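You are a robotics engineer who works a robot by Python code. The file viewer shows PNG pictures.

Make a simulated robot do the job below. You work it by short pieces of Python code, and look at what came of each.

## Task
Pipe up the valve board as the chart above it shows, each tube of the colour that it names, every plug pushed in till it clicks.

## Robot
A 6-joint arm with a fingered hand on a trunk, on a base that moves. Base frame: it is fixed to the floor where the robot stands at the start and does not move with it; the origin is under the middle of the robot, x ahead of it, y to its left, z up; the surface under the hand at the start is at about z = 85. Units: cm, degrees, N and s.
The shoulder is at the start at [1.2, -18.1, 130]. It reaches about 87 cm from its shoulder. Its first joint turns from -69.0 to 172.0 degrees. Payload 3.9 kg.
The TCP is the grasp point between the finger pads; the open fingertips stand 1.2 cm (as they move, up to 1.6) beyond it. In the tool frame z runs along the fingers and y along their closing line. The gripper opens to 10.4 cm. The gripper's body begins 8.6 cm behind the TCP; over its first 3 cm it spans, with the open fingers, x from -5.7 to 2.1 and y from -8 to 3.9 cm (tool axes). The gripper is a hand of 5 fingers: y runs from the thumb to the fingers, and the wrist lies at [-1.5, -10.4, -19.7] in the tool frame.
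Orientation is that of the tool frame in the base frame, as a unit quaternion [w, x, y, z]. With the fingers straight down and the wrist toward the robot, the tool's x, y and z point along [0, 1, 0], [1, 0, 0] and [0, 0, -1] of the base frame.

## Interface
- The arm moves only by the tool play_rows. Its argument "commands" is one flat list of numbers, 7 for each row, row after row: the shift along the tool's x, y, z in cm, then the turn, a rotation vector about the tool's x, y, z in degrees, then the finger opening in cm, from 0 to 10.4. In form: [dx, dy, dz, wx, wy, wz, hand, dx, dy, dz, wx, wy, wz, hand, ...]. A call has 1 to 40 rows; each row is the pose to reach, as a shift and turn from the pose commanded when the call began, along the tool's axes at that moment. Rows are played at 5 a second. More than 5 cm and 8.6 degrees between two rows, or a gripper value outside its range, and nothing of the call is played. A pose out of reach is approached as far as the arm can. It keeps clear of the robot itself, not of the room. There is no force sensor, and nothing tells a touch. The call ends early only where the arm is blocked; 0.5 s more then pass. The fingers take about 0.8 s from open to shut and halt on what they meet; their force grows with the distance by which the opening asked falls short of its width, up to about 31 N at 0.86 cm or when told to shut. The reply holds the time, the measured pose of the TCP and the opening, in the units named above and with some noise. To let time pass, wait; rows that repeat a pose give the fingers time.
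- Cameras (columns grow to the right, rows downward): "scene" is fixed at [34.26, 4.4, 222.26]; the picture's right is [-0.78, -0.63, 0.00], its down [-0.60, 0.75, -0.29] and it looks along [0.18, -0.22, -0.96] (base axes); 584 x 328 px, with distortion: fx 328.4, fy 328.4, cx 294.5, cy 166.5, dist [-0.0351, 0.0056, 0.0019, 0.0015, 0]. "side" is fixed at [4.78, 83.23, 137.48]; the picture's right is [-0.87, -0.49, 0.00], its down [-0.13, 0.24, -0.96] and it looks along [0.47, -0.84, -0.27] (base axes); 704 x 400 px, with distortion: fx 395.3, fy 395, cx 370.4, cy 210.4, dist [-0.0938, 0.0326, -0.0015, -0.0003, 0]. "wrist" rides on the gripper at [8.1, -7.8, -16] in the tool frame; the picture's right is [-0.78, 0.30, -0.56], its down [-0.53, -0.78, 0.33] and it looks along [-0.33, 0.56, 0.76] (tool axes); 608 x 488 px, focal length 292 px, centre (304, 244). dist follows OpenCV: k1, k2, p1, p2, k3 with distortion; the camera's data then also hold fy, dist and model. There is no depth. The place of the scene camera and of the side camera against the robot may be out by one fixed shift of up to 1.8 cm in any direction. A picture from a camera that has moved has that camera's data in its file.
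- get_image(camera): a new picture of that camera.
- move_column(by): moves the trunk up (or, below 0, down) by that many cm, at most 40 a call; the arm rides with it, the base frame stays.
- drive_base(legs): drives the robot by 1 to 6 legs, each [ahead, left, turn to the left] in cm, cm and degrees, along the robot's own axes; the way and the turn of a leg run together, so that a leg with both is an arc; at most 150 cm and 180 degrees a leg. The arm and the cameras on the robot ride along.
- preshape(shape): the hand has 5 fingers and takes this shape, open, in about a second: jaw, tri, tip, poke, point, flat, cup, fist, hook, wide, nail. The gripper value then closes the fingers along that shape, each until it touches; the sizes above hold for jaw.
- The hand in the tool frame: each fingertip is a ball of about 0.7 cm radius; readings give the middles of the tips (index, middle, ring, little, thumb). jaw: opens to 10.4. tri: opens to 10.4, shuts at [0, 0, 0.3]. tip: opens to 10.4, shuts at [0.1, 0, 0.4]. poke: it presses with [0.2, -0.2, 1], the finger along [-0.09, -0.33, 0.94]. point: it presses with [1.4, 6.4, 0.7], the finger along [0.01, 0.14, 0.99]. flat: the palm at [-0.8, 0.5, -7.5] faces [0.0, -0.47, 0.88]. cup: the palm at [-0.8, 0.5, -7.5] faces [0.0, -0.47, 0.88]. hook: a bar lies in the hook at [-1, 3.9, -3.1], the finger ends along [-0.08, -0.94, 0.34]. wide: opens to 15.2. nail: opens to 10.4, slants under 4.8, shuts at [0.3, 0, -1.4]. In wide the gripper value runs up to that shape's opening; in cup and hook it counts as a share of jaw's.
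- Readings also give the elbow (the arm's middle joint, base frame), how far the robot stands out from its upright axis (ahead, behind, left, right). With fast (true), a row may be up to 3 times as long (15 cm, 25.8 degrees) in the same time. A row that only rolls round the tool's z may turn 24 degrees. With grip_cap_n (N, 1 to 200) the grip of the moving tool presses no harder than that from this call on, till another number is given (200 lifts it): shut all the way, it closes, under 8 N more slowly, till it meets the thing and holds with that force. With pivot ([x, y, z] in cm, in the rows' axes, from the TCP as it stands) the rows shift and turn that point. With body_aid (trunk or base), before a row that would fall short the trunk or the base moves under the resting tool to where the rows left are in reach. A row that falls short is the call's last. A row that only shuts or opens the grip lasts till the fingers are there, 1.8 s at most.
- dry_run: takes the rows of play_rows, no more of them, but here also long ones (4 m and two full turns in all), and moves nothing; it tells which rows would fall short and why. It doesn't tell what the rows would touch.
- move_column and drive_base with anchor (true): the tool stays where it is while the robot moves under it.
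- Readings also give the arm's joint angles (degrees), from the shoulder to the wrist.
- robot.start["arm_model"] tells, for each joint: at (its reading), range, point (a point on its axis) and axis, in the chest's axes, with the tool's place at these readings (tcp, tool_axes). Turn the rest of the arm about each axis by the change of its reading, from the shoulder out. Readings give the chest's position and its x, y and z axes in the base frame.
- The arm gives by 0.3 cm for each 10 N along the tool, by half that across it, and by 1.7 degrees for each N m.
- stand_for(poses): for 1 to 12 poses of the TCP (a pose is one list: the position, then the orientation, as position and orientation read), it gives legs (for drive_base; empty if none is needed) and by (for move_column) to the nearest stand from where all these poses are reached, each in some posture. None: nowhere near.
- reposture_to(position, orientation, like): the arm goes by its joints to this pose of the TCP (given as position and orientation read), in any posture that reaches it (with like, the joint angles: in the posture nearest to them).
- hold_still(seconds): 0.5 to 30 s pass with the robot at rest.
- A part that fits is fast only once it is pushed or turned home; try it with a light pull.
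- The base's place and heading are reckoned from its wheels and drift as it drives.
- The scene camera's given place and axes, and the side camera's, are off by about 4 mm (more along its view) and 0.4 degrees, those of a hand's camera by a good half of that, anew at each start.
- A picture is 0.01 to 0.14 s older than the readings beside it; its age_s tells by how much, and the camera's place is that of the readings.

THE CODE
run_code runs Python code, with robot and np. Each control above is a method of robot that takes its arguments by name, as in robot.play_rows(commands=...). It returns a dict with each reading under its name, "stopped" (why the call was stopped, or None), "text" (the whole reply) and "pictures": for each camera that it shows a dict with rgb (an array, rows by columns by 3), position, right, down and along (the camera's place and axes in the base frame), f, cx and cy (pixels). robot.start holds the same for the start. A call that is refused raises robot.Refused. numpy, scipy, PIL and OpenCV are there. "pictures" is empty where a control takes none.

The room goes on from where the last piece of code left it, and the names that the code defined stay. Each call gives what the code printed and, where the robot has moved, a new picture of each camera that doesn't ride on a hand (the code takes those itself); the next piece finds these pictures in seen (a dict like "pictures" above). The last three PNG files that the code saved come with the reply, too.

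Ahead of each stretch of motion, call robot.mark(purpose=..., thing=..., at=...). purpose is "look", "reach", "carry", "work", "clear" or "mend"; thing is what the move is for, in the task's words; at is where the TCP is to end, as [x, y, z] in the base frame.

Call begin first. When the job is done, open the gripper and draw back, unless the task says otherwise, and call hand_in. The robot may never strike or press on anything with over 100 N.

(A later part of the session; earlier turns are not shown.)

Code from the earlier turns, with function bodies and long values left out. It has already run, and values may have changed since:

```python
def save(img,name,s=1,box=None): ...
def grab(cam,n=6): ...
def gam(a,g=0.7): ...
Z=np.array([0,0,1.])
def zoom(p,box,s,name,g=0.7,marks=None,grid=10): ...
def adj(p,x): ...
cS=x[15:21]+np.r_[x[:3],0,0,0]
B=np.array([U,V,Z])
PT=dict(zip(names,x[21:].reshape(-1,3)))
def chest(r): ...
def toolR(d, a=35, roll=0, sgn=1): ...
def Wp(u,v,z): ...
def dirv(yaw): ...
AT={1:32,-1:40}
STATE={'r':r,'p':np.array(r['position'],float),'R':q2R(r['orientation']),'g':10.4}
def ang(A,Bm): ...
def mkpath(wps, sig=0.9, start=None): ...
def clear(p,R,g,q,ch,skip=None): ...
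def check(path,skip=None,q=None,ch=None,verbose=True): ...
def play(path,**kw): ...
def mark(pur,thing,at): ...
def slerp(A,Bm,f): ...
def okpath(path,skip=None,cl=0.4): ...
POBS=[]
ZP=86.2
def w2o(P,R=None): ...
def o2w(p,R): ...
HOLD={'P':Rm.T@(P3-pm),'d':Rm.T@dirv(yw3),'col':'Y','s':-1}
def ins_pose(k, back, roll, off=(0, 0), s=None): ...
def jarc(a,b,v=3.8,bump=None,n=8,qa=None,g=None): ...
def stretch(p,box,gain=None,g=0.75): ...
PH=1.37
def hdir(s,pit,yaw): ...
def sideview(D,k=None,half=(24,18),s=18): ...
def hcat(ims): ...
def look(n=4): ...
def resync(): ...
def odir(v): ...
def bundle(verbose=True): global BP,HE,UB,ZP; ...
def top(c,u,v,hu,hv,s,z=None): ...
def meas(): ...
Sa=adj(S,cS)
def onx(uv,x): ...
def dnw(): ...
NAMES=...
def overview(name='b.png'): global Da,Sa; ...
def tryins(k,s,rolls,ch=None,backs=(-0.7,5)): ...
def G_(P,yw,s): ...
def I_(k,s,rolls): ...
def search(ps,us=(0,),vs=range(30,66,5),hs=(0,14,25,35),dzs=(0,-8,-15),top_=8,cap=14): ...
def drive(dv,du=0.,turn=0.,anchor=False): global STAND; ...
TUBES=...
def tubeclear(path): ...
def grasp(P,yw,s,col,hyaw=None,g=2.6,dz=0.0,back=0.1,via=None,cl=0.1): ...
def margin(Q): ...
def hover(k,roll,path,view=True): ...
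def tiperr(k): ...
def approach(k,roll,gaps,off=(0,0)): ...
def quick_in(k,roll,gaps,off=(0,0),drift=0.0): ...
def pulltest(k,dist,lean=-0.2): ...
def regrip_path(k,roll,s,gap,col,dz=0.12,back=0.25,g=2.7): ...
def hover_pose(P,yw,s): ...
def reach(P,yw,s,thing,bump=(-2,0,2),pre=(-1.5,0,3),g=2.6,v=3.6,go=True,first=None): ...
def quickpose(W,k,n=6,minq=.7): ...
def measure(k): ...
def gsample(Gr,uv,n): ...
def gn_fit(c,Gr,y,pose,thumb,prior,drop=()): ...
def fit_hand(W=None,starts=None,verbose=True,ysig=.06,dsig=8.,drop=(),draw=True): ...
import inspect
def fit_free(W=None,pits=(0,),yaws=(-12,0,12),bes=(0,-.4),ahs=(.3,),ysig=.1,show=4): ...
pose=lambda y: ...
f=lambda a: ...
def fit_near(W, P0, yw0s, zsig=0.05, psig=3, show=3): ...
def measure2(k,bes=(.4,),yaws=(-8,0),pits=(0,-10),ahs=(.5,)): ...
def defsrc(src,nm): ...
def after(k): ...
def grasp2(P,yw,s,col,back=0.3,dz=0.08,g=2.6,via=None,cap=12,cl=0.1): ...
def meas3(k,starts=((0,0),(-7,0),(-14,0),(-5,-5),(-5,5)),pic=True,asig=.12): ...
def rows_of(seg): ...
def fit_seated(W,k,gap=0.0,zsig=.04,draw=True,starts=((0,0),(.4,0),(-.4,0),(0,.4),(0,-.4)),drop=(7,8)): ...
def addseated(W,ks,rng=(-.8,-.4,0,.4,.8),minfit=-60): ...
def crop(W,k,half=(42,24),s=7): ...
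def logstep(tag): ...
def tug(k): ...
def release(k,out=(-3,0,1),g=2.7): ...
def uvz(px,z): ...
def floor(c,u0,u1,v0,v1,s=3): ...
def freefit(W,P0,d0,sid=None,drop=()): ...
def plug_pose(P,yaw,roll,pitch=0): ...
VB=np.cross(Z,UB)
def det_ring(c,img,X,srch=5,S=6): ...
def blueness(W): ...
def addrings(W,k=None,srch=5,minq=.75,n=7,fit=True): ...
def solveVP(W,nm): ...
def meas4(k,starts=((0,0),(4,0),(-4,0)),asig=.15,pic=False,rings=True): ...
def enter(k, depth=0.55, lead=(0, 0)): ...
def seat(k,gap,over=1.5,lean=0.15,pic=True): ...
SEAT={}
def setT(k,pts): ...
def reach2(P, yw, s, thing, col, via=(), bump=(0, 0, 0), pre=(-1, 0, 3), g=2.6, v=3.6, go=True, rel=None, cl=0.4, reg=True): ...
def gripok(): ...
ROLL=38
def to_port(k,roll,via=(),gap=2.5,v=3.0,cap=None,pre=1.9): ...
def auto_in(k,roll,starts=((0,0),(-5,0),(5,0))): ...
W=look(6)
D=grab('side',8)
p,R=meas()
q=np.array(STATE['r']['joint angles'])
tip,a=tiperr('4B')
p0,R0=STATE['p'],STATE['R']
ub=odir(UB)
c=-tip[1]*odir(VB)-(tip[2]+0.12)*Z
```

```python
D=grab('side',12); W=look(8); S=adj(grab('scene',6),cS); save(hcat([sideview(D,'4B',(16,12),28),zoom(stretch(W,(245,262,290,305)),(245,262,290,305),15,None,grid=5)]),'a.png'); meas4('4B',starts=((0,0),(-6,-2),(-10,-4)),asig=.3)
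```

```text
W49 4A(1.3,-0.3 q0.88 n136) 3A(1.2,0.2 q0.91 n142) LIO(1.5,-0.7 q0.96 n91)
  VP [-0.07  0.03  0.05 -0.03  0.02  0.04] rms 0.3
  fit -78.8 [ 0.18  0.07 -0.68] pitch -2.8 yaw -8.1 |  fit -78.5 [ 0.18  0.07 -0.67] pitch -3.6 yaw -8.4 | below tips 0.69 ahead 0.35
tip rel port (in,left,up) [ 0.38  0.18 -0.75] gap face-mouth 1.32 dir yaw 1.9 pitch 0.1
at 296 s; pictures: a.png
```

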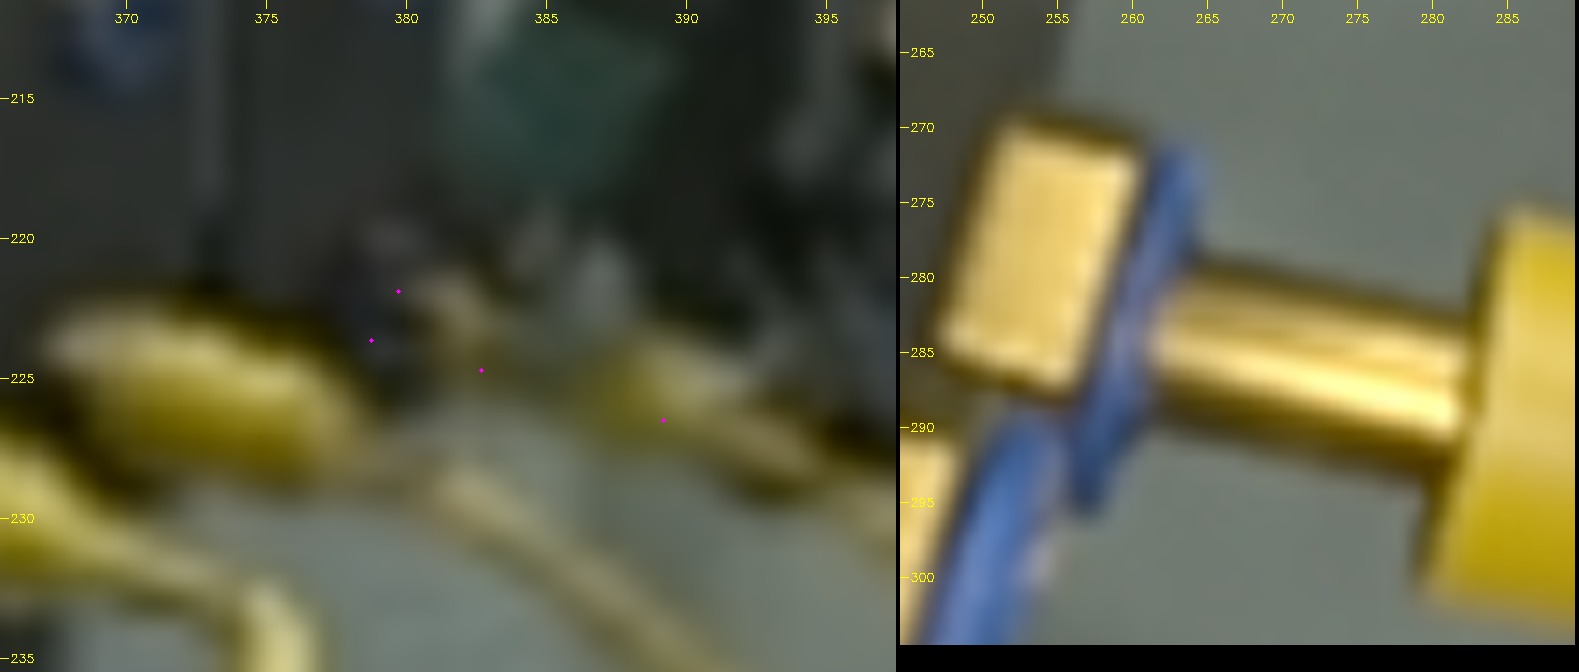

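```python
YB=0.06
def seat2(k,gap,over=1.5,lean=0.2,Rt=None,shift=(0,0),go=True):
    p0,R0=STATE['p'],STATE['R']; ft=np.array(STATE['r']['fingertips']); mid=(ft[0]+ft[4])/2; G=p0+R0@mid; ub=odir(UB); dn=dnw(); Rt=R0 if Rt is None else Rt
    T=gap+over; n=int(np.ceil(T/0.42)); rows=[]; s1=max(gap-0.3,0.4)
    for i in range(n):
        s=T*(i+1)/n; f=min(1,s/s1); R=slerp(R0,Rt,f); l=max(0,(s-(gap-0.45))/(T-gap+0.45))
        rows.append((G+s*ub+f*(shift[0]*odir(VB)+shift[1]*Z)+lean*l*dn-R@mid,R,0))
    chk=[(p-max(0,(i+1)*T/n-gap-0.6)*ub,R,g) for i,(p,R,g) in enumerate(rows)]; e,mm,w,q=check(chk,k)
    if not go or w[0]<-0.05 or mm<3: return False
    mark('work','press the plug home in '+NAMES[k],ins_pose(k,0,ROLL)[0]); play(rows,grip_cap_n=31); L1=logstep('press'); print(L1[:4])
    if L1[2]>-0.55:
        save(crop(L1[4],k,(50,36),9),'a.png'); print('not much resistance'); return False
    mark('work','light pull on the plug in '+NAMES[k],ins_pose(k,0,ROLL)[0]); L2=tug(k); print(L2[:4]); SEAT[k]=(L1,L2)
    save(hcat([crop(l[4],k,(42,30),9) for l in (L1,L2)]),'a.png'); return True
Rn=w2o(np.zeros(3),toolR(UB,28,35,1))[1]; print(ang(STATE['R'],Rn))
seat2('4B',1.3,Rt=slerp(STATE['R'],Rn,.8),shift=(0,0.2),lean=0.25)
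```

```text
8.179246196657035
rows 7 ikerr 0.01 margin 21 maxdq 3 clear (1.0, 'tip', '4A', 4) q [33, 30, 75, 20, -89, 111]
t 298.4 uvz [ 66.1  -11.98  96.01] err [-1.18 -0.09 -0.05] (reply [-1.28 -0.12 -0.13] ) rot 0.9 grip 0.92 tips [0.34, 1.23, -1.34] [-0.45, -0.99, -1.68] q [34, 29, 74, 19, -90, 111] 
('press', 67.39, -1.23, 0.0046)
t 299.4 uvz [ 65.83 -11.85  95.98] err [ 0.16  0.1  -0.18] (reply [ 0.05  0.01 -0.14] ) rot 0.1 grip 0.87 tips [0.34, 1.23, -1.34] [-0.12, -1.2, -1.67] q [31, 31, 79, 20, -91, 113] 
('tug', 65.77, 0.1, 0.0103)
at 299 s; pictures: scene, side, a.png
```

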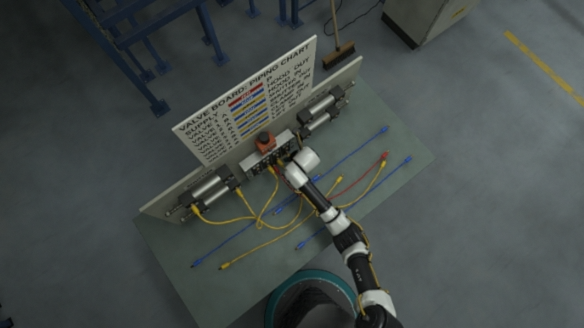

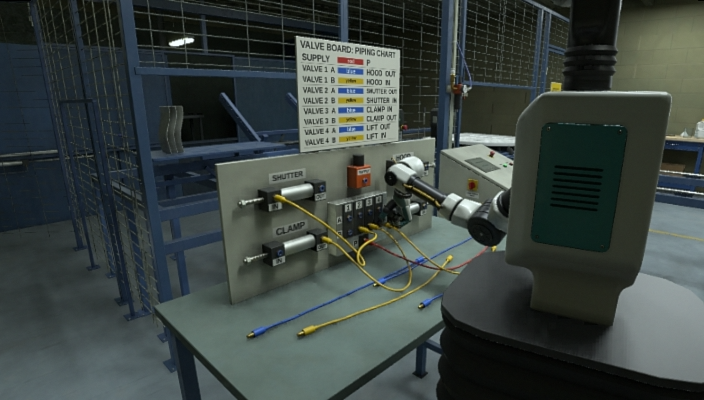

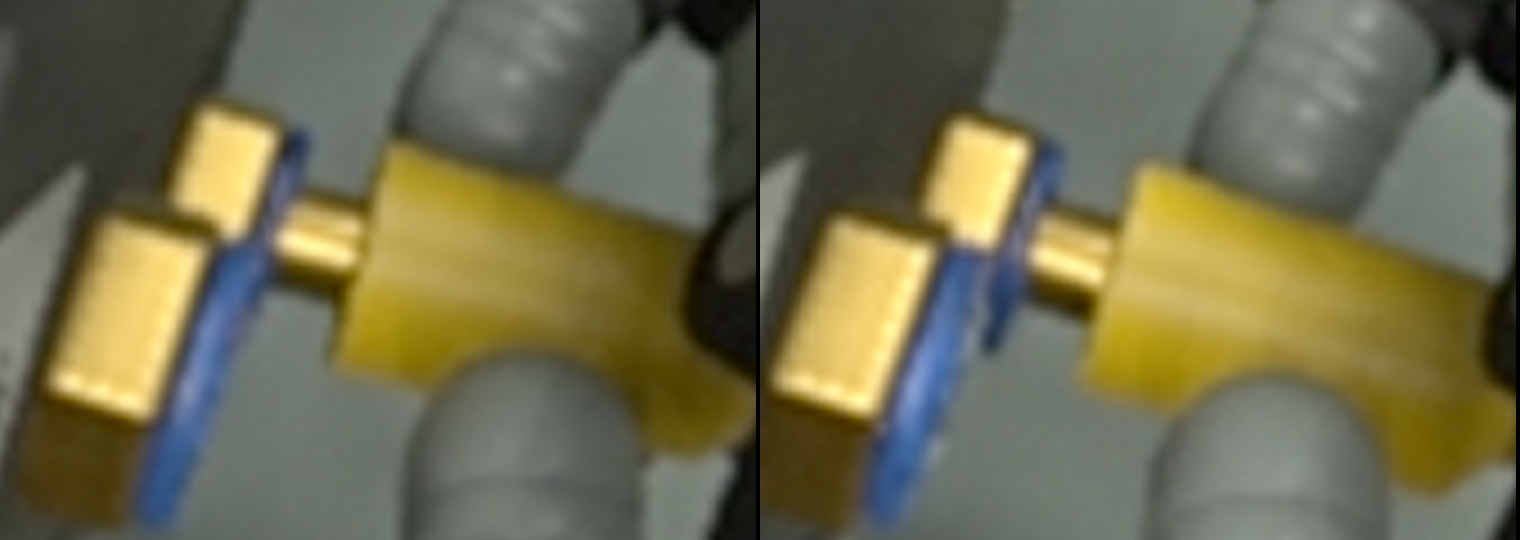

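```python
def midworld():
    pm,Rm=o2w(*meas()); ft=np.array(STATE['r']['fingertips']); return pm+Rm@((ft[0]+ft[4])/2)
def midrel(k): return (np.array([UB,VB,Z])@(midworld()-PT[k])).round(2)
print('tips rel port',midrel('4B'))
def regrip(k,roll,gap,back=0.6,below=0.15,droop=0.1):
    s=HOLD['s']; R=toolR(UB,AT[s],roll,s); d=hdir(s,0,0); dn=R@np.array([-s*d[2],0,s*d[0]]); m0=np.array([0.28,-0.08,-1.47])
    p,R=w2o(PT[k]-(gap+PH+back)*UB-droop*Z-below*dn-R@m0,R); resync(); p0,R0=STATE['p'],STATE['R']
    rows=[(p0,R0,2.2),((p0+p)/2,slerp(R0,R,.5),2.3),(p,R,2.3),(p,R,2.0),(p,R,0)]; check(rows,k)
    mark('mend','plug in '+NAMES[k],p); play(rows,grip_cap_n=31); HOLD.update(P=m0+back*d+below*np.array([-s*d[2],0,s*d[0]]),d=d); meas4(k,asig=.4,pic=True); print('tips rel port',midrel(k))
ROLL=35; regrip('4B',ROLL,0.6); D=grab('side',8); save(sideview(D,'4B',(16,12),28),'c.png')
```

```text
tips rel port [-1.66 -0.11  0.08]
rows 5 ikerr 0.01 margin 25 maxdq 2 clear (1.6, 'tip', '4A', 0) q [28, 32, 82, 22, -89, 114]
t 302.5 uvz [ 64.53 -12.1   96.01] err [-0.24 -0.23  0.17] (reply [-0.29 -0.12  0.23] ) rot 0.2 grip 0.92 tips [0.31, 1.07, -1.32] [0.3, -1.38, -1.5] q [27, 32, 84, 22, -90, 114] 
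W50 4B(2.3,-2.2 q0.83 n82) 4A(2.7,-2.2 q0.87 n166) 3A(2.8,-1.3 q0.93 n174) LIO(2.3,-1.3 q0.94 n96)
  VP [-0.13  0.1   0.02 -0.04  0.03 -0.  ] rms 1.1
  fit -68.9 [ 0.67  0.01 -0.56] pitch 7.8 yaw 6.4 |  fit -68.7 [ 0.66  0.02 -0.55] pitch 7.5 yaw 6.4 | below tips 0.48 ahead 0.80
tip rel port (in,left,up) [ 1.09  0.05 -0.91] gap face-mouth 0.59 dir yaw -0.9 pitch -9.9
tips rel port [-2.66 -0.1   0.19]
at 303 s; pictures: scene, side, a.png, c.png
```

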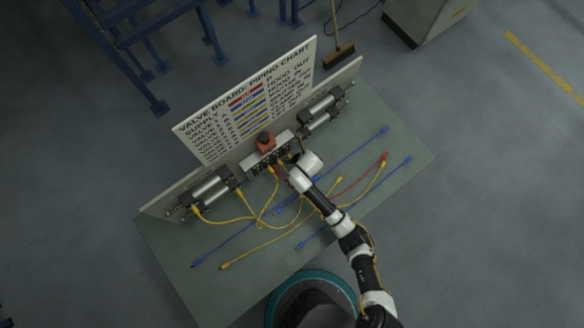

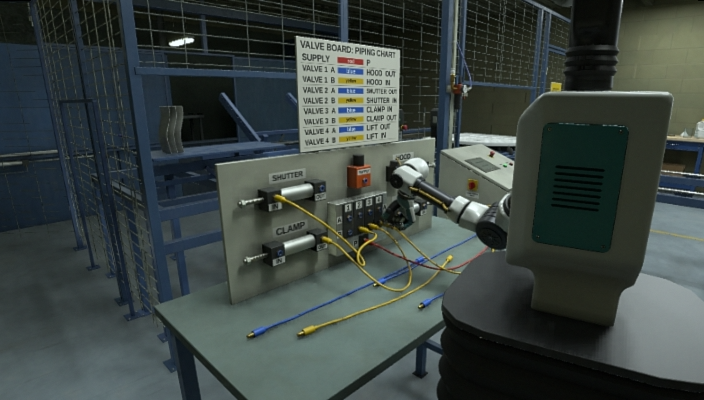

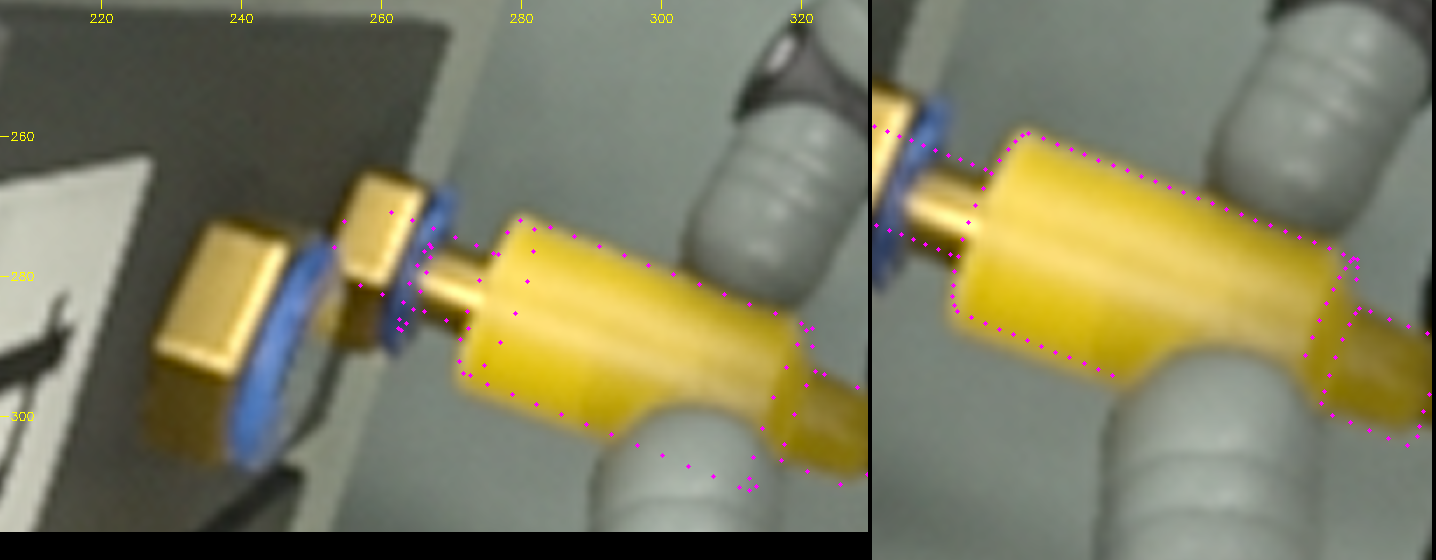

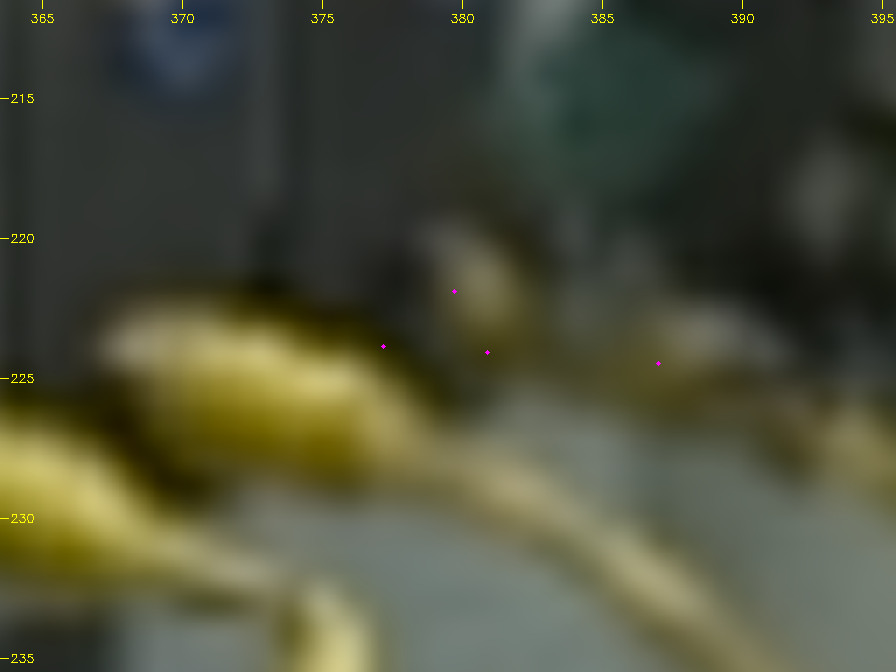

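```python
def seat2(k,gap,over=1.5,lean=0.05,Rt=None,shift=(0,0),go=True,dotug=True):
    p0,R0=STATE['p'],STATE['R']; ft=np.array(STATE['r']['fingertips']); mid=(ft[0]+ft[4])/2; G=p0+R0@mid; ub=odir(UB); dn=dnw(); Rt=R0 if Rt is None else Rt
    T=gap+over; n=int(np.ceil(T/0.42)); rows=[]; s1=max(gap-0.5,0.3)
    for i in range(n):
        s=T*(i+1)/n; f=min(1,s/s1); R=slerp(R0,Rt,f); l=max(0,(s-(gap-0.45))/(T-gap+0.45))
        rows.append((G+s*ub+f*(shift[0]*odir(VB)+shift[1]*Z)+lean*l*dn-R@mid,R,0))
    chk=[(p-max(0,(i+1)*T/n-gap-0.6)*ub,R,g) for i,(p,R,g) in enumerate(rows)]; e,mm,w,q=check(chk,k)
    if not go or w[0]<-0.05 or mm<3: return False
    mark('work','press the plug home in '+NAMES[k],ins_pose(k,0,ROLL)[0]); play(rows,grip_cap_n=31); L1=logstep('press'); print(L1[:4],'tips rel port',midrel(k)); SEAT[k]=(L1,)
    save(crop(L1[4],k,(50,36),9),'a.png'); return True
seat2('4B',0.65,shift=(-0.08,0.2),lean=0.0)
```

```text
rows 6 ikerr 0.01 margin 26 maxdq 3 clear (1.5, 'tip', '4A', 3) q [31, 31, 78, 20, -88, 112]
t 304.1 uvz [ 65.65 -12.13  96.14] err [-1.27 -0.16  0.1 ] (reply [-1.23 -0.12  0.06] ) rot 0.5 grip 0.94 tips [0.31, 1.14, -1.25] [-0.22, -1.24, -1.69] q [32, 30, 78, 20, -89, 112] 
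('press', 67.03, -1.25, 0.0057) tips rel port [-1.9  -0.29  0.22]
at 304 s; pictures: scene, side, a.png
```

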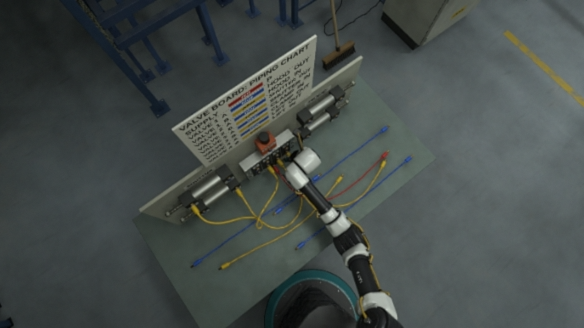

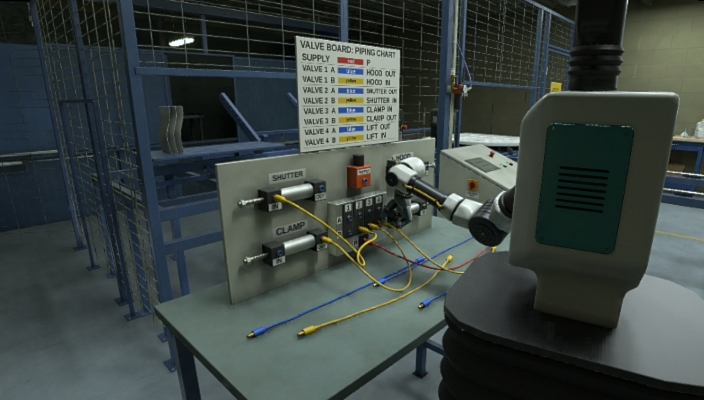

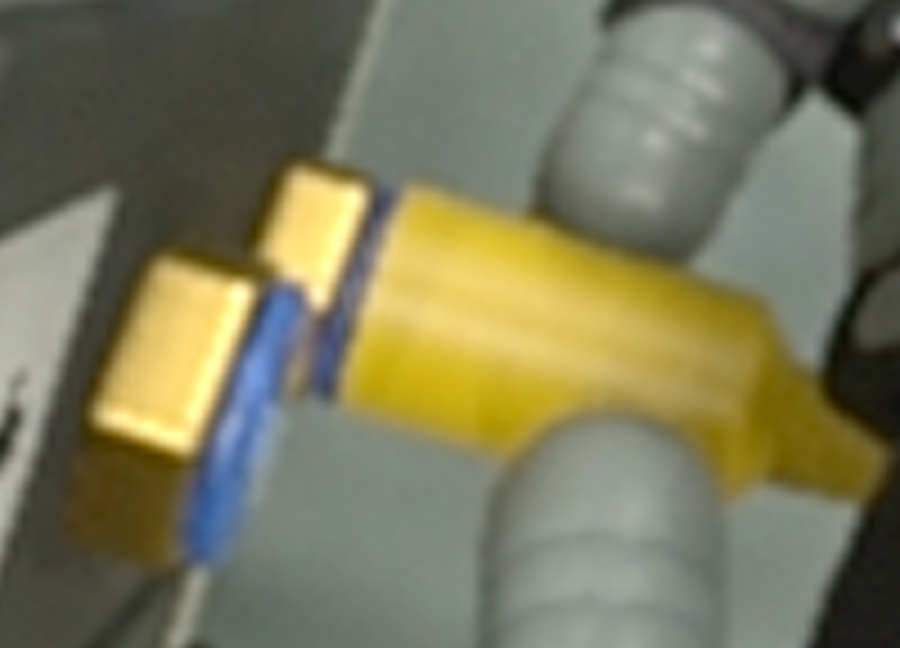

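```python
def dotug(k):
    mark('work','light pull on the plug in '+NAMES[k],ins_pose(k,0,ROLL)[0]); L1=SEAT[k][0]; L2=tug(k); print(L2[:4]); SEAT[k]=(L1,L2); save(hcat([crop(l[4],k,(42,30),9) for l in (L1,L2)]),'a.png')
defsrc(inspect.getsource(tug).replace(',-0.12)',',0.0)'),'tug3')
dotug('4B'); overview()
```

```text
t 305.2 uvz [ 65.42 -11.89  96.  ] err [ 0.13  0.07 -0.03] (reply [0.11 0.02 0.13] ) rot 0.1 grip 0.81 tips [0.43, 1.19, -1.35] [0.15, -1.28, -1.49] q [29, 31, 82, 21, -90, 114] 
('tug', 65.4, 0.12, 0.0114)
at 305 s; pictures: scene, side, a.png, b.png
```

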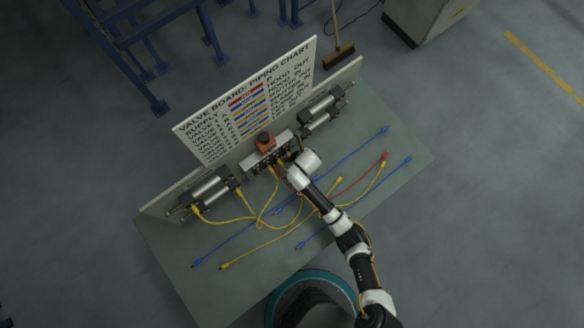

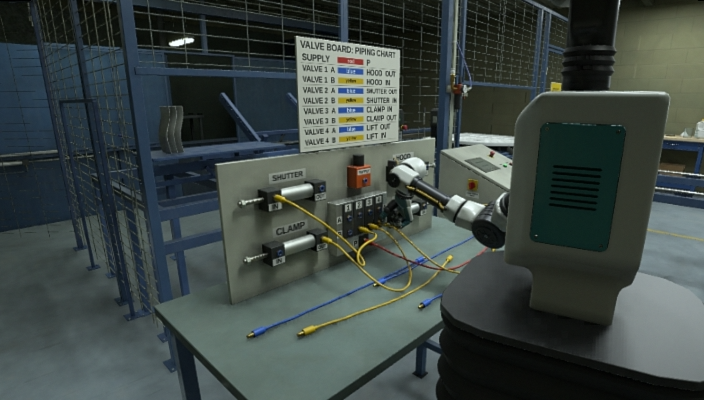

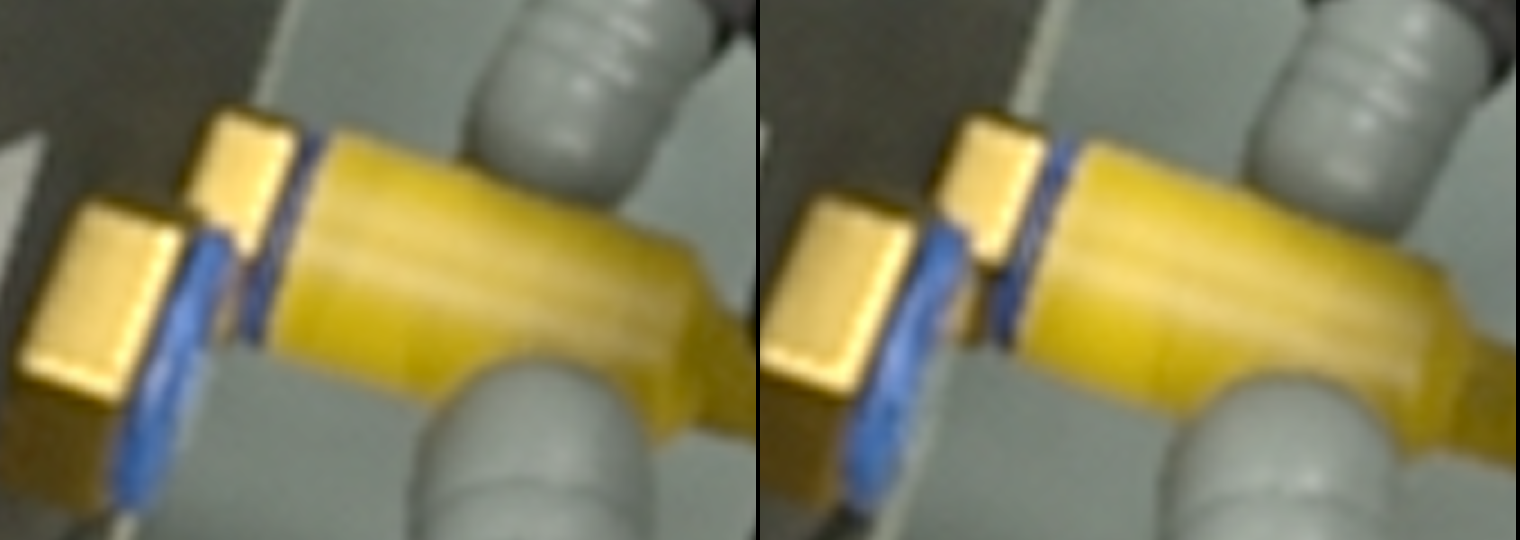

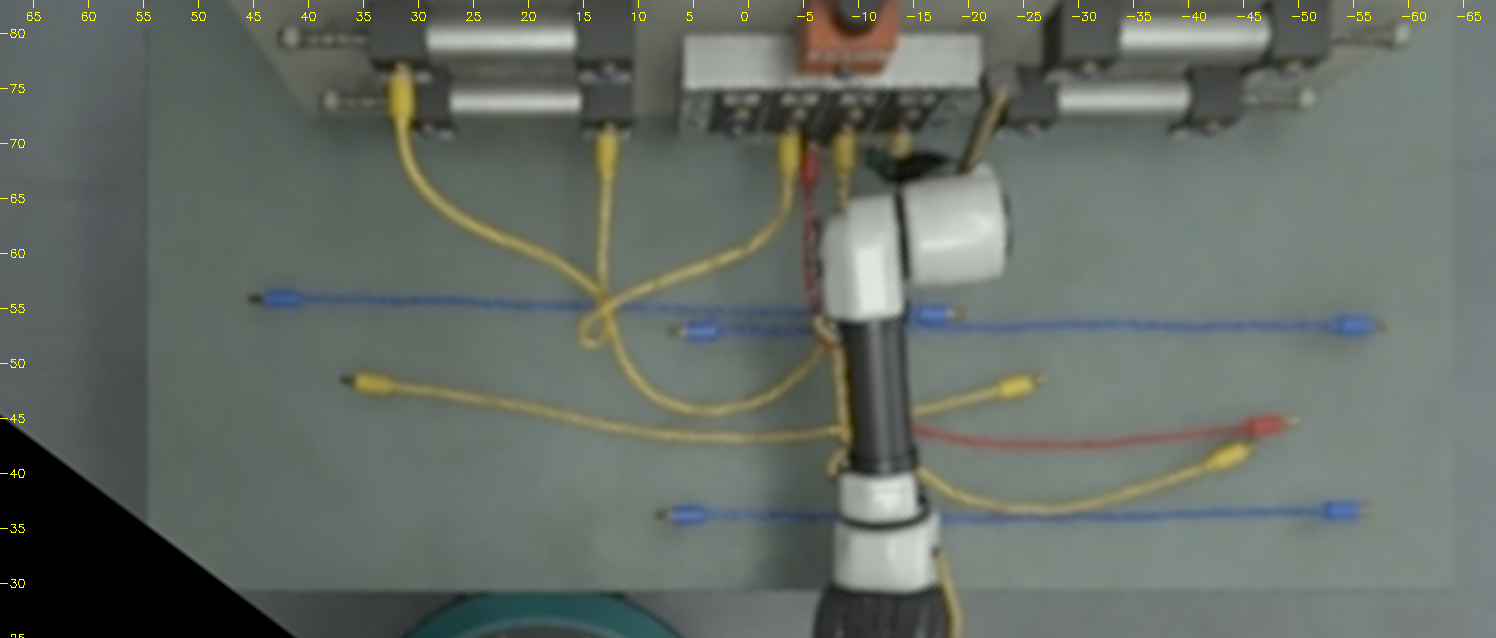

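```python
Y4T=Wp(41.5,-43.8,ZP); B3R=Wp(36.6,-53.8,ZP)
o=search([G_(Y4T,-70,-1),I_('LII',-1,(-15,0,15)),G_(B3R,-90,-1),I_('LIO',-1,(-15,0,15))],us=(0,-4),vs=(-16,-12,-8,-4,0),hs=(0,14),dzs=(0,),top_=8,cap=22)
save(top(Sa,42,-45,9,14,45),'b.png')
```

```text
(np.float64(89.2), (-4, -8, 14, 0), [28, 30, 23, 35])
(np.float64(88.7), (0, 0, 0, 0), [28, 22, 36, 31])
(np.float64(88.3), (0, -12, 14, 0), [21, 40, 22, 36])
(np.float64(88.0), (-4, -12, 14, 0), [21, 32, 27, 35])
(np.float64(87.5), (0, -4, 0, 0), [20, 26, 33, 31])
(np.float64(79.0), (0, -8, 0, 0), [12, 29, 26, 30])
(np.float64(78.9), (-4, -16, 14, 0), [12, 34, 26, 33])
(np.float64(76.7), (0, -16, 14, 0), [11, 40, 21, 29])
at 305 s; pictures: b.png
```

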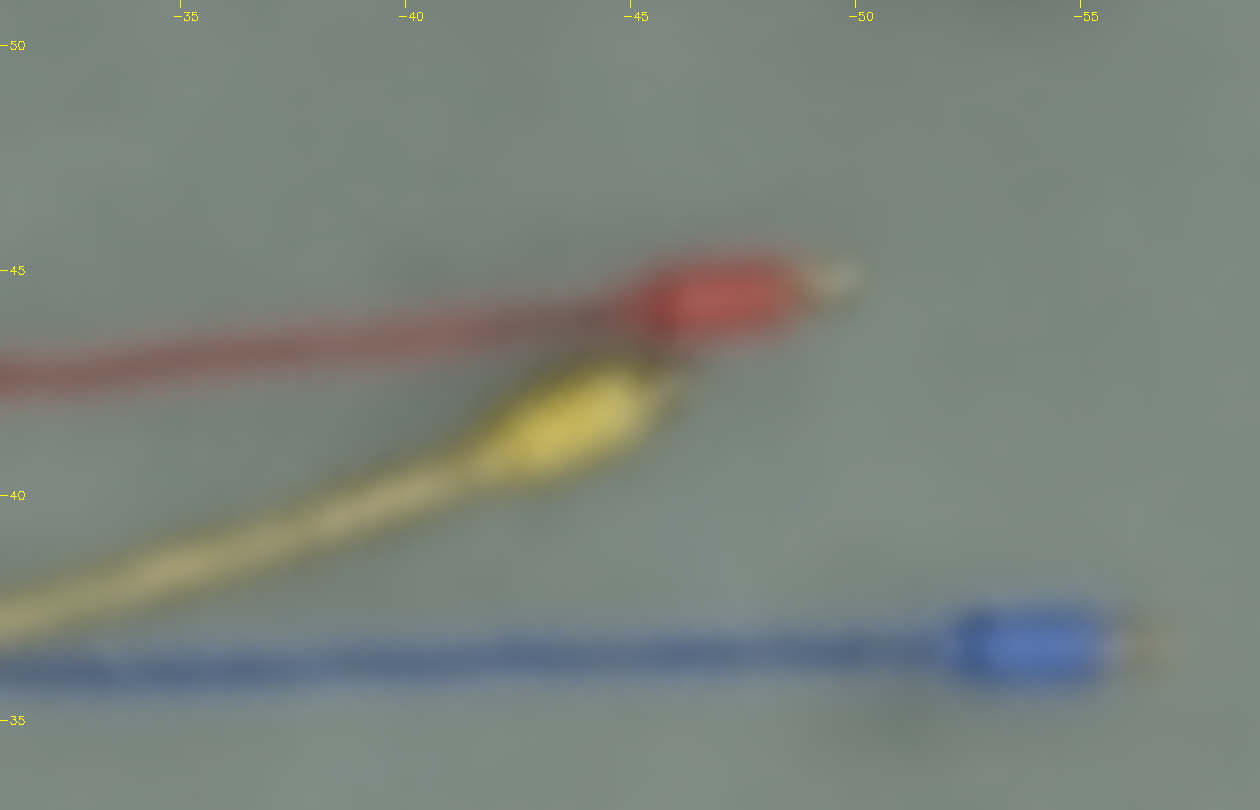

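```python
DV,DU=-30.0,-4.0
setT('Y4',[(64.5,-11.5,97),(57,-11.7,96),(49,-12,94),(42,-14,90.5),(38,-20,87),(36.8,-28,85.5),(41.5,-43,85.7)])
r1,r2=release('4B',out=(-3,0,2)); hv,Rg=hover_pose(Y4T,-68,-1); pre=hv+B.T@np.array([4-DU,-DV+1,13.5])
path=r1+mkpath(r2+jarc(r2[-1][:3],(pre,Rg,2.3),3.8,bump=B.T@np.array([-1,0,2.])),sig=0.8,start=r1[-1]); tubeclear(path[5:])
if okpath(path,'4B',0.0):
    mark('clear','plug in valve 4 B',r2[-1][0]); play(path,grip_cap_n=10); mark('reach','loose end of the yellow tube',hv); drive(DV,DU)
    W=look(4); nm=addrings(W,srch=12,minq=.85); bundle(); 
    res=reach2(Y4T,-68,-1,'loose end of the yellow tube','Y',pre=(0.5,0,3),g=2.3)
```

```text
tubes {'Y1': (9.4, 'tip', 0), 'Y2': (5.9, 'ttip', 0), 'R': (10.8, 'ttip', 0), 'Y4': (3.4, 'ttip', 0)}
rows 28 ikerr 0.01 margin 15 maxdq 7 clear (1.9, 'tip', '4A', 3) q [-15, 52, 129, -2, -75, 8]
t 312.2 uvz [ 48.87 -14.55 103.09] err [-0.23  0.04  0.02] (reply [-0.13  0.14 -0.13] ) rot 0.3 grip 2.27 tips [0.24, 1.84, -1.36] [0.31, -2.02, -1.56] q [-12, 48, 129, -3, -77, 3] 
drove [-4.   -8.42  0.  ] -1.8 tcp [ 44.76 -45.12 103.05] 
W51 LII(-1.0,4.3 q0.96 n69) HOI(-1.7,5.0 q0.94 n103)
rms 0.54 HE [-0.14  0.02  0.22  0.04 -0.11 -0.13] sd [0.03 0.02 0.05 0.04 0.04 0.04] board [  0.14  67.36  -4.6    4.61 101.53  97.03  92.32 112.22  17.51  32.52  97.64 112.66   0.04] SO [1.15, 1.27, 0.23] ZP 85.87 lastVP [ 0.03 -0.   -0.01 -0.   -0.03 -0.01] viewrms [0.4, 0.4, 0.9, 0.2]
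rows 8 ikerr 0.00 margin 15 maxdq 6 clear (5.0, 'tip', 'table', 7) q [-24, 33, 113, -21, -52, 7]
tubes {'Y1': (39.2, 'imcp', 2), 'Y2': (33.1, 'imcp', 3), 'R': (3.3, 'itip', 7), 'Y4': (2.9, 'itip', 7)}
t 318.1 uvz [ 40.97 -46.17  88.67] err [-0.01  0.06  0.1 ] (reply [0.02 0.01 0.14] ) rot 0.2 grip 2.27 tips [0.22, 1.79, -1.31] [0.31, -2.02, -1.56] q [-24, 33, 114, -21, -53, 6] 
W52 LII(-0.7,-0.5 q0.93 n84)
plug [ 41.69 -43.62  85.87] yaw -62.6 off 1.73 rms 0.30
at 318 s; pictures: scene, side, a.png
```

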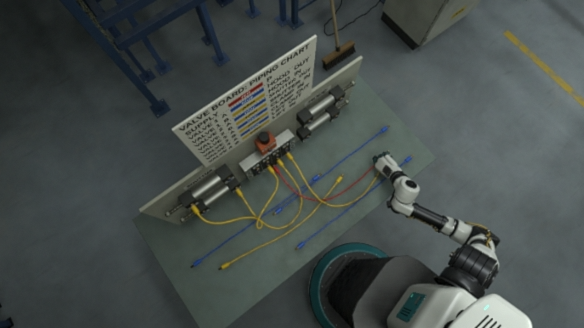

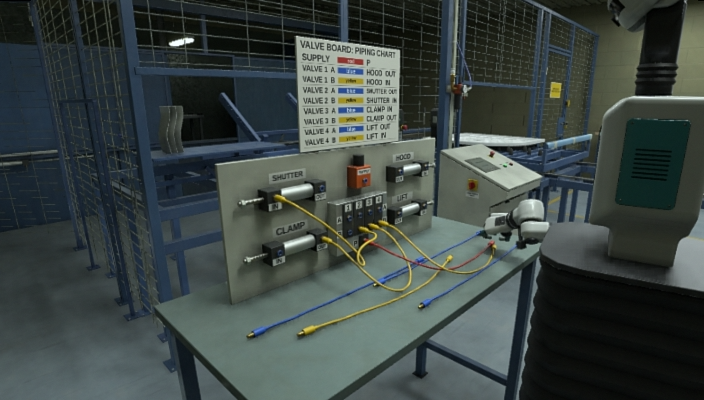

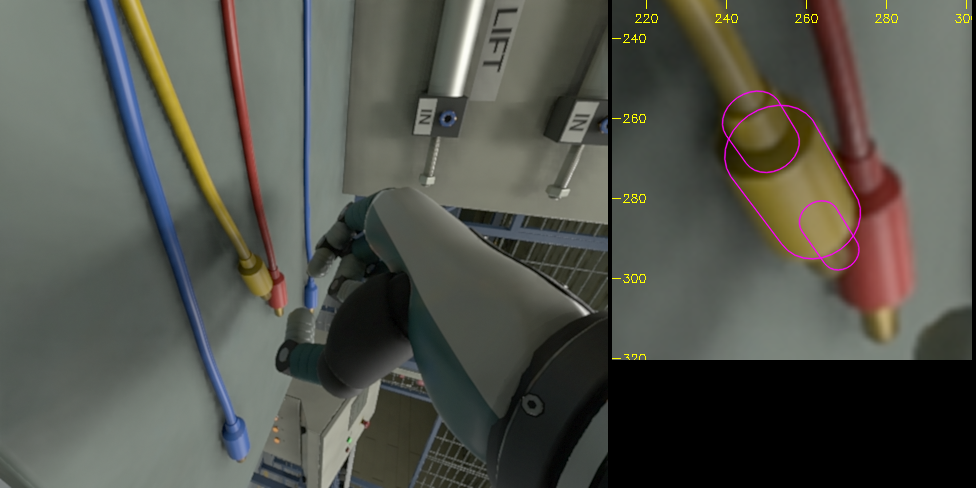

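```python
W=STATE['W']; W51=[o[1] for o in POBS if o[0]=='W51'][0]
Pa,ya,ia=fit_near(W51,Y4T,(-68,),zsig=.06,psig=4,show=2); Pb,yb,ib=fit_near(W,Y4T,(-72,-64),zsig=.06,psig=4,show=2)
save(hcat([ia[60:620,60:620],ib[60:620,60:620],gam(W51['rgb']).astype(np.uint8)]),'a.png')
```

```text
-81.7 [ 41.56 -43.31  85.89] [ -2.99 -66.75]
 -66.9 [ 41.62 -43.45  85.89] [-12.41 -65.7 ]
 -87.8 [ 41.43 -43.31  85.89] [ -0.19 -66.18]
 -87.6 [ 41.42 -43.29  85.9 ] [ -0.19 -65.92]
at 318 s; pictures: a.png
```

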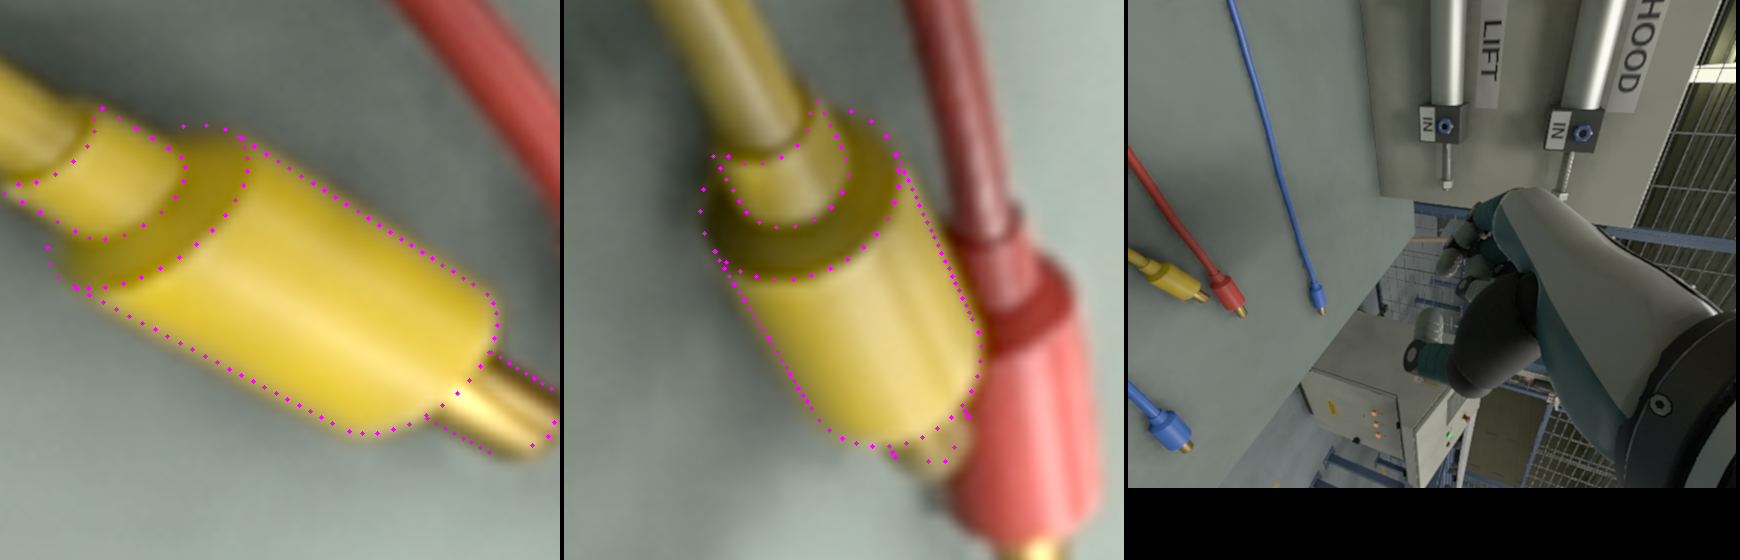

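```python
src=inspect.getsource(grasp2).replace("(pg,Rg,2.1)","(pg,Rg,g)").replace("HOLD.update(P=mid+ah*d+be*dn,","HOLD.update(P=mid+ah*d+be*dn+np.array([0,YB,0]),"); defsrc(src,'grasp3')
P=Wp(41.42,-43.31,85.87); im=grasp2(P-0.12*dirv(24),-66,-1,'Y',back=0.5,dz=0.1,g=2.27); save(hcat([gam(STATE['W']['rgb']).astype(np.uint8),im]),'a.png'); print(gripok())
tryins('LII',-1,(-25,-10,5,20))
```

```text
rows 6 ikerr 0.01 margin 30 maxdq 3 clear (1.6, 'tip', 'table', 4) q [-23, 28, 107, -25, -44, 5]
t 320.6 uvz [ 40.8  -45.27  85.23] err [0.06 0.13 0.07] (reply [-0.02  0.04 -0.  ] ) rot 0.5 grip 1.23 tips [0.26, 1.25, -1.38] [0.29, -1.45, -1.54] q [-24, 28, 108, -25, -45, 5] 
expected ahead 0.62 below 0.15 side -0.05 half-width 1.35
  fit -82.5 [-0.01 -0.03 -0.83] pitch 0.2 yaw 1.2 |  fit -82.5 [-0.01 -0.02 -0.84] pitch 0.3 yaw 1.6 | below tips 0.21 ahead 0.66
True
  LII -1 -25 [32, 42] (0.8, 'lpip', 'li') [22, 35, 92, 45, -73, -101]
  LII -1 -10 [29, 41] (1.2, 'rpip', 'li') [20, 42, 88, 66, -65, -101]
  LII -1 5 [24, 36] (1.4, 'itip', 'li') [20, 46, 82, 87, -59, -106]
  LII -1 20 [15, 30] (1.4, 'rdip', 'li') [22, 47, 71, 108, -59, -115]
at 321 s; pictures: scene, side, a.png
```

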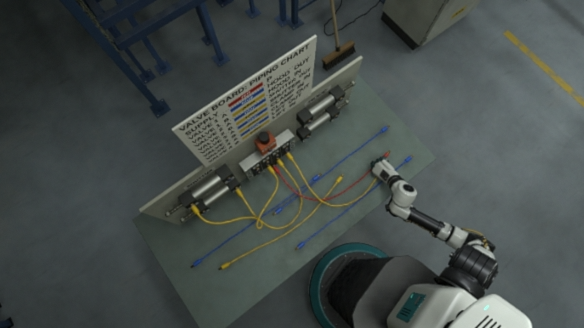

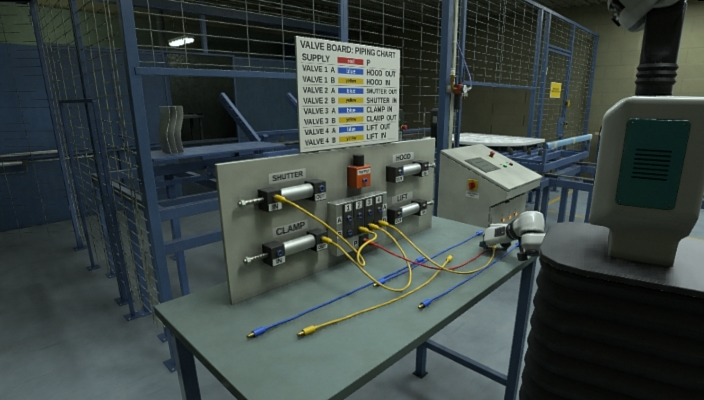

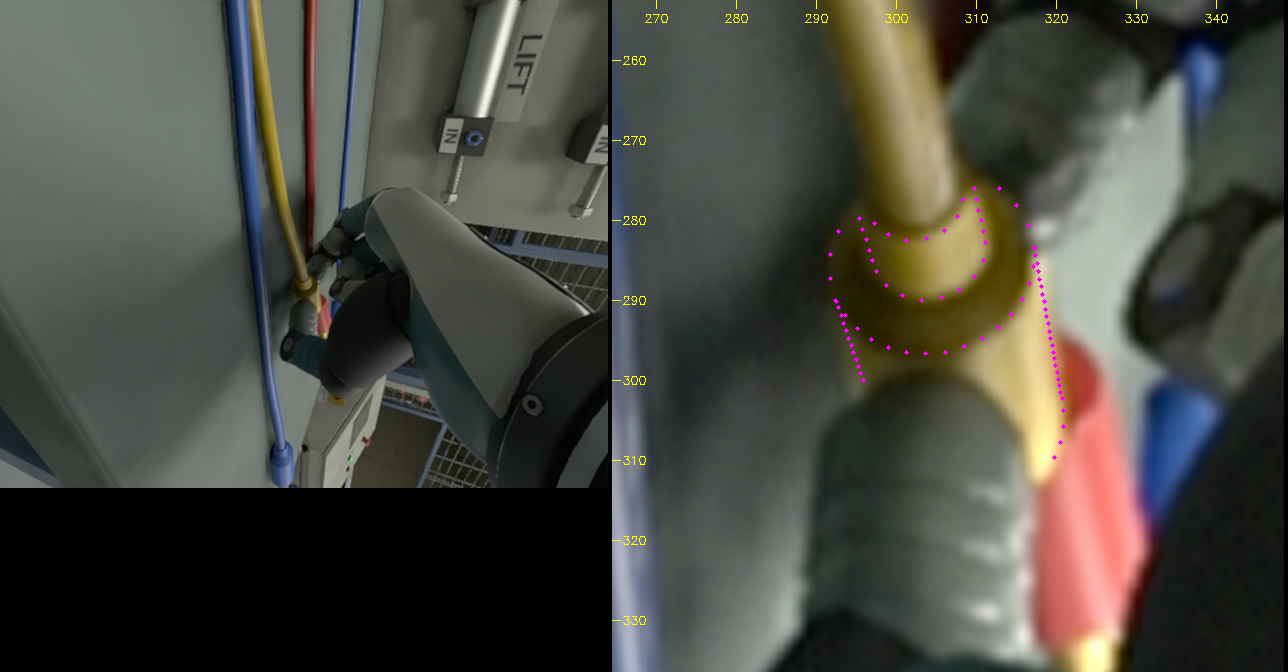

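```python
ROLL=-3; TUBES.pop('Y4'); resync(); p0,R0=STATE['p'],STATE['R']; sv=dict(HOLD); HOLD['d']=hdir(-1,-3,0)
mark('carry','yellow tube plug to LIFT IN',ins_pose('LII',2.5,ROLL)[0])
ok=to_port('LII',ROLL,via=[(p0+1.6*Z,R0,0,1.1),plug_pose(Wp(46,-43,93),-48,0)+(0,3.0),plug_pose(Wp(54,-39.5,97.5),-18,-2)+(0,3.2)],gap=2.5,cap=22); HOLD.update(sv)
if ok:
    tip=meas4('LII',starts=((0,0),(-6,0),(-12,0),(-5,5),(-5,-5)),pic=True,asig=.12); D=grab('side',6); save(sideview(D,'LII',(16,12),28),'c.png')
```

```text
tubes {'Y1': (31.5, 'ipip', 15), 'Y2': (26.8, 'ipip', 15), 'R': (1.5, 'itip', 0)}
rows 16 ikerr 0.01 margin 27 maxdq 19 clear (1.7, 'tip', 'table', 0) q [28, 40, 78, 72, -68, -104]
t 324.8 uvz [ 63.   -38.84  96.59] err [-0.25 -0.23 -0.41] (reply [-0.3  -0.21 -0.5 ] ) rot 0.6 grip 0.83 tips [0.29, 1.03, -1.38] [0.42, -1.34, -1.43] q [26, 40, 80, 71, -68, -102] 
W53 LIO(-0.3,0.0 q0.92 n73) HOO(-0.5,-1.0 q0.96 n140) 4A(0.0,0.3 q0.93 n45) 3A(-0.3,0.5 q0.93 n36)
  VP [ 0.01  0.09 -0.07 -0.15  0.06 -0.09] rms 0.8
  fit -55.9 [-0.01 -0.12 -0.66] pitch -5.4 yaw -1.3 |  fit -54.9 [-0.01 -0.12 -0.66] pitch -5.1 yaw -1.2 | below tips 0.31 ahead 0.76
tip rel port (in,left,up) [-0.96 -0.47 -0.41] gap face-mouth 2.65 dir yaw -1.3 pitch 1.9
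at 325 s; pictures: scene, side, a.png, c.png
```

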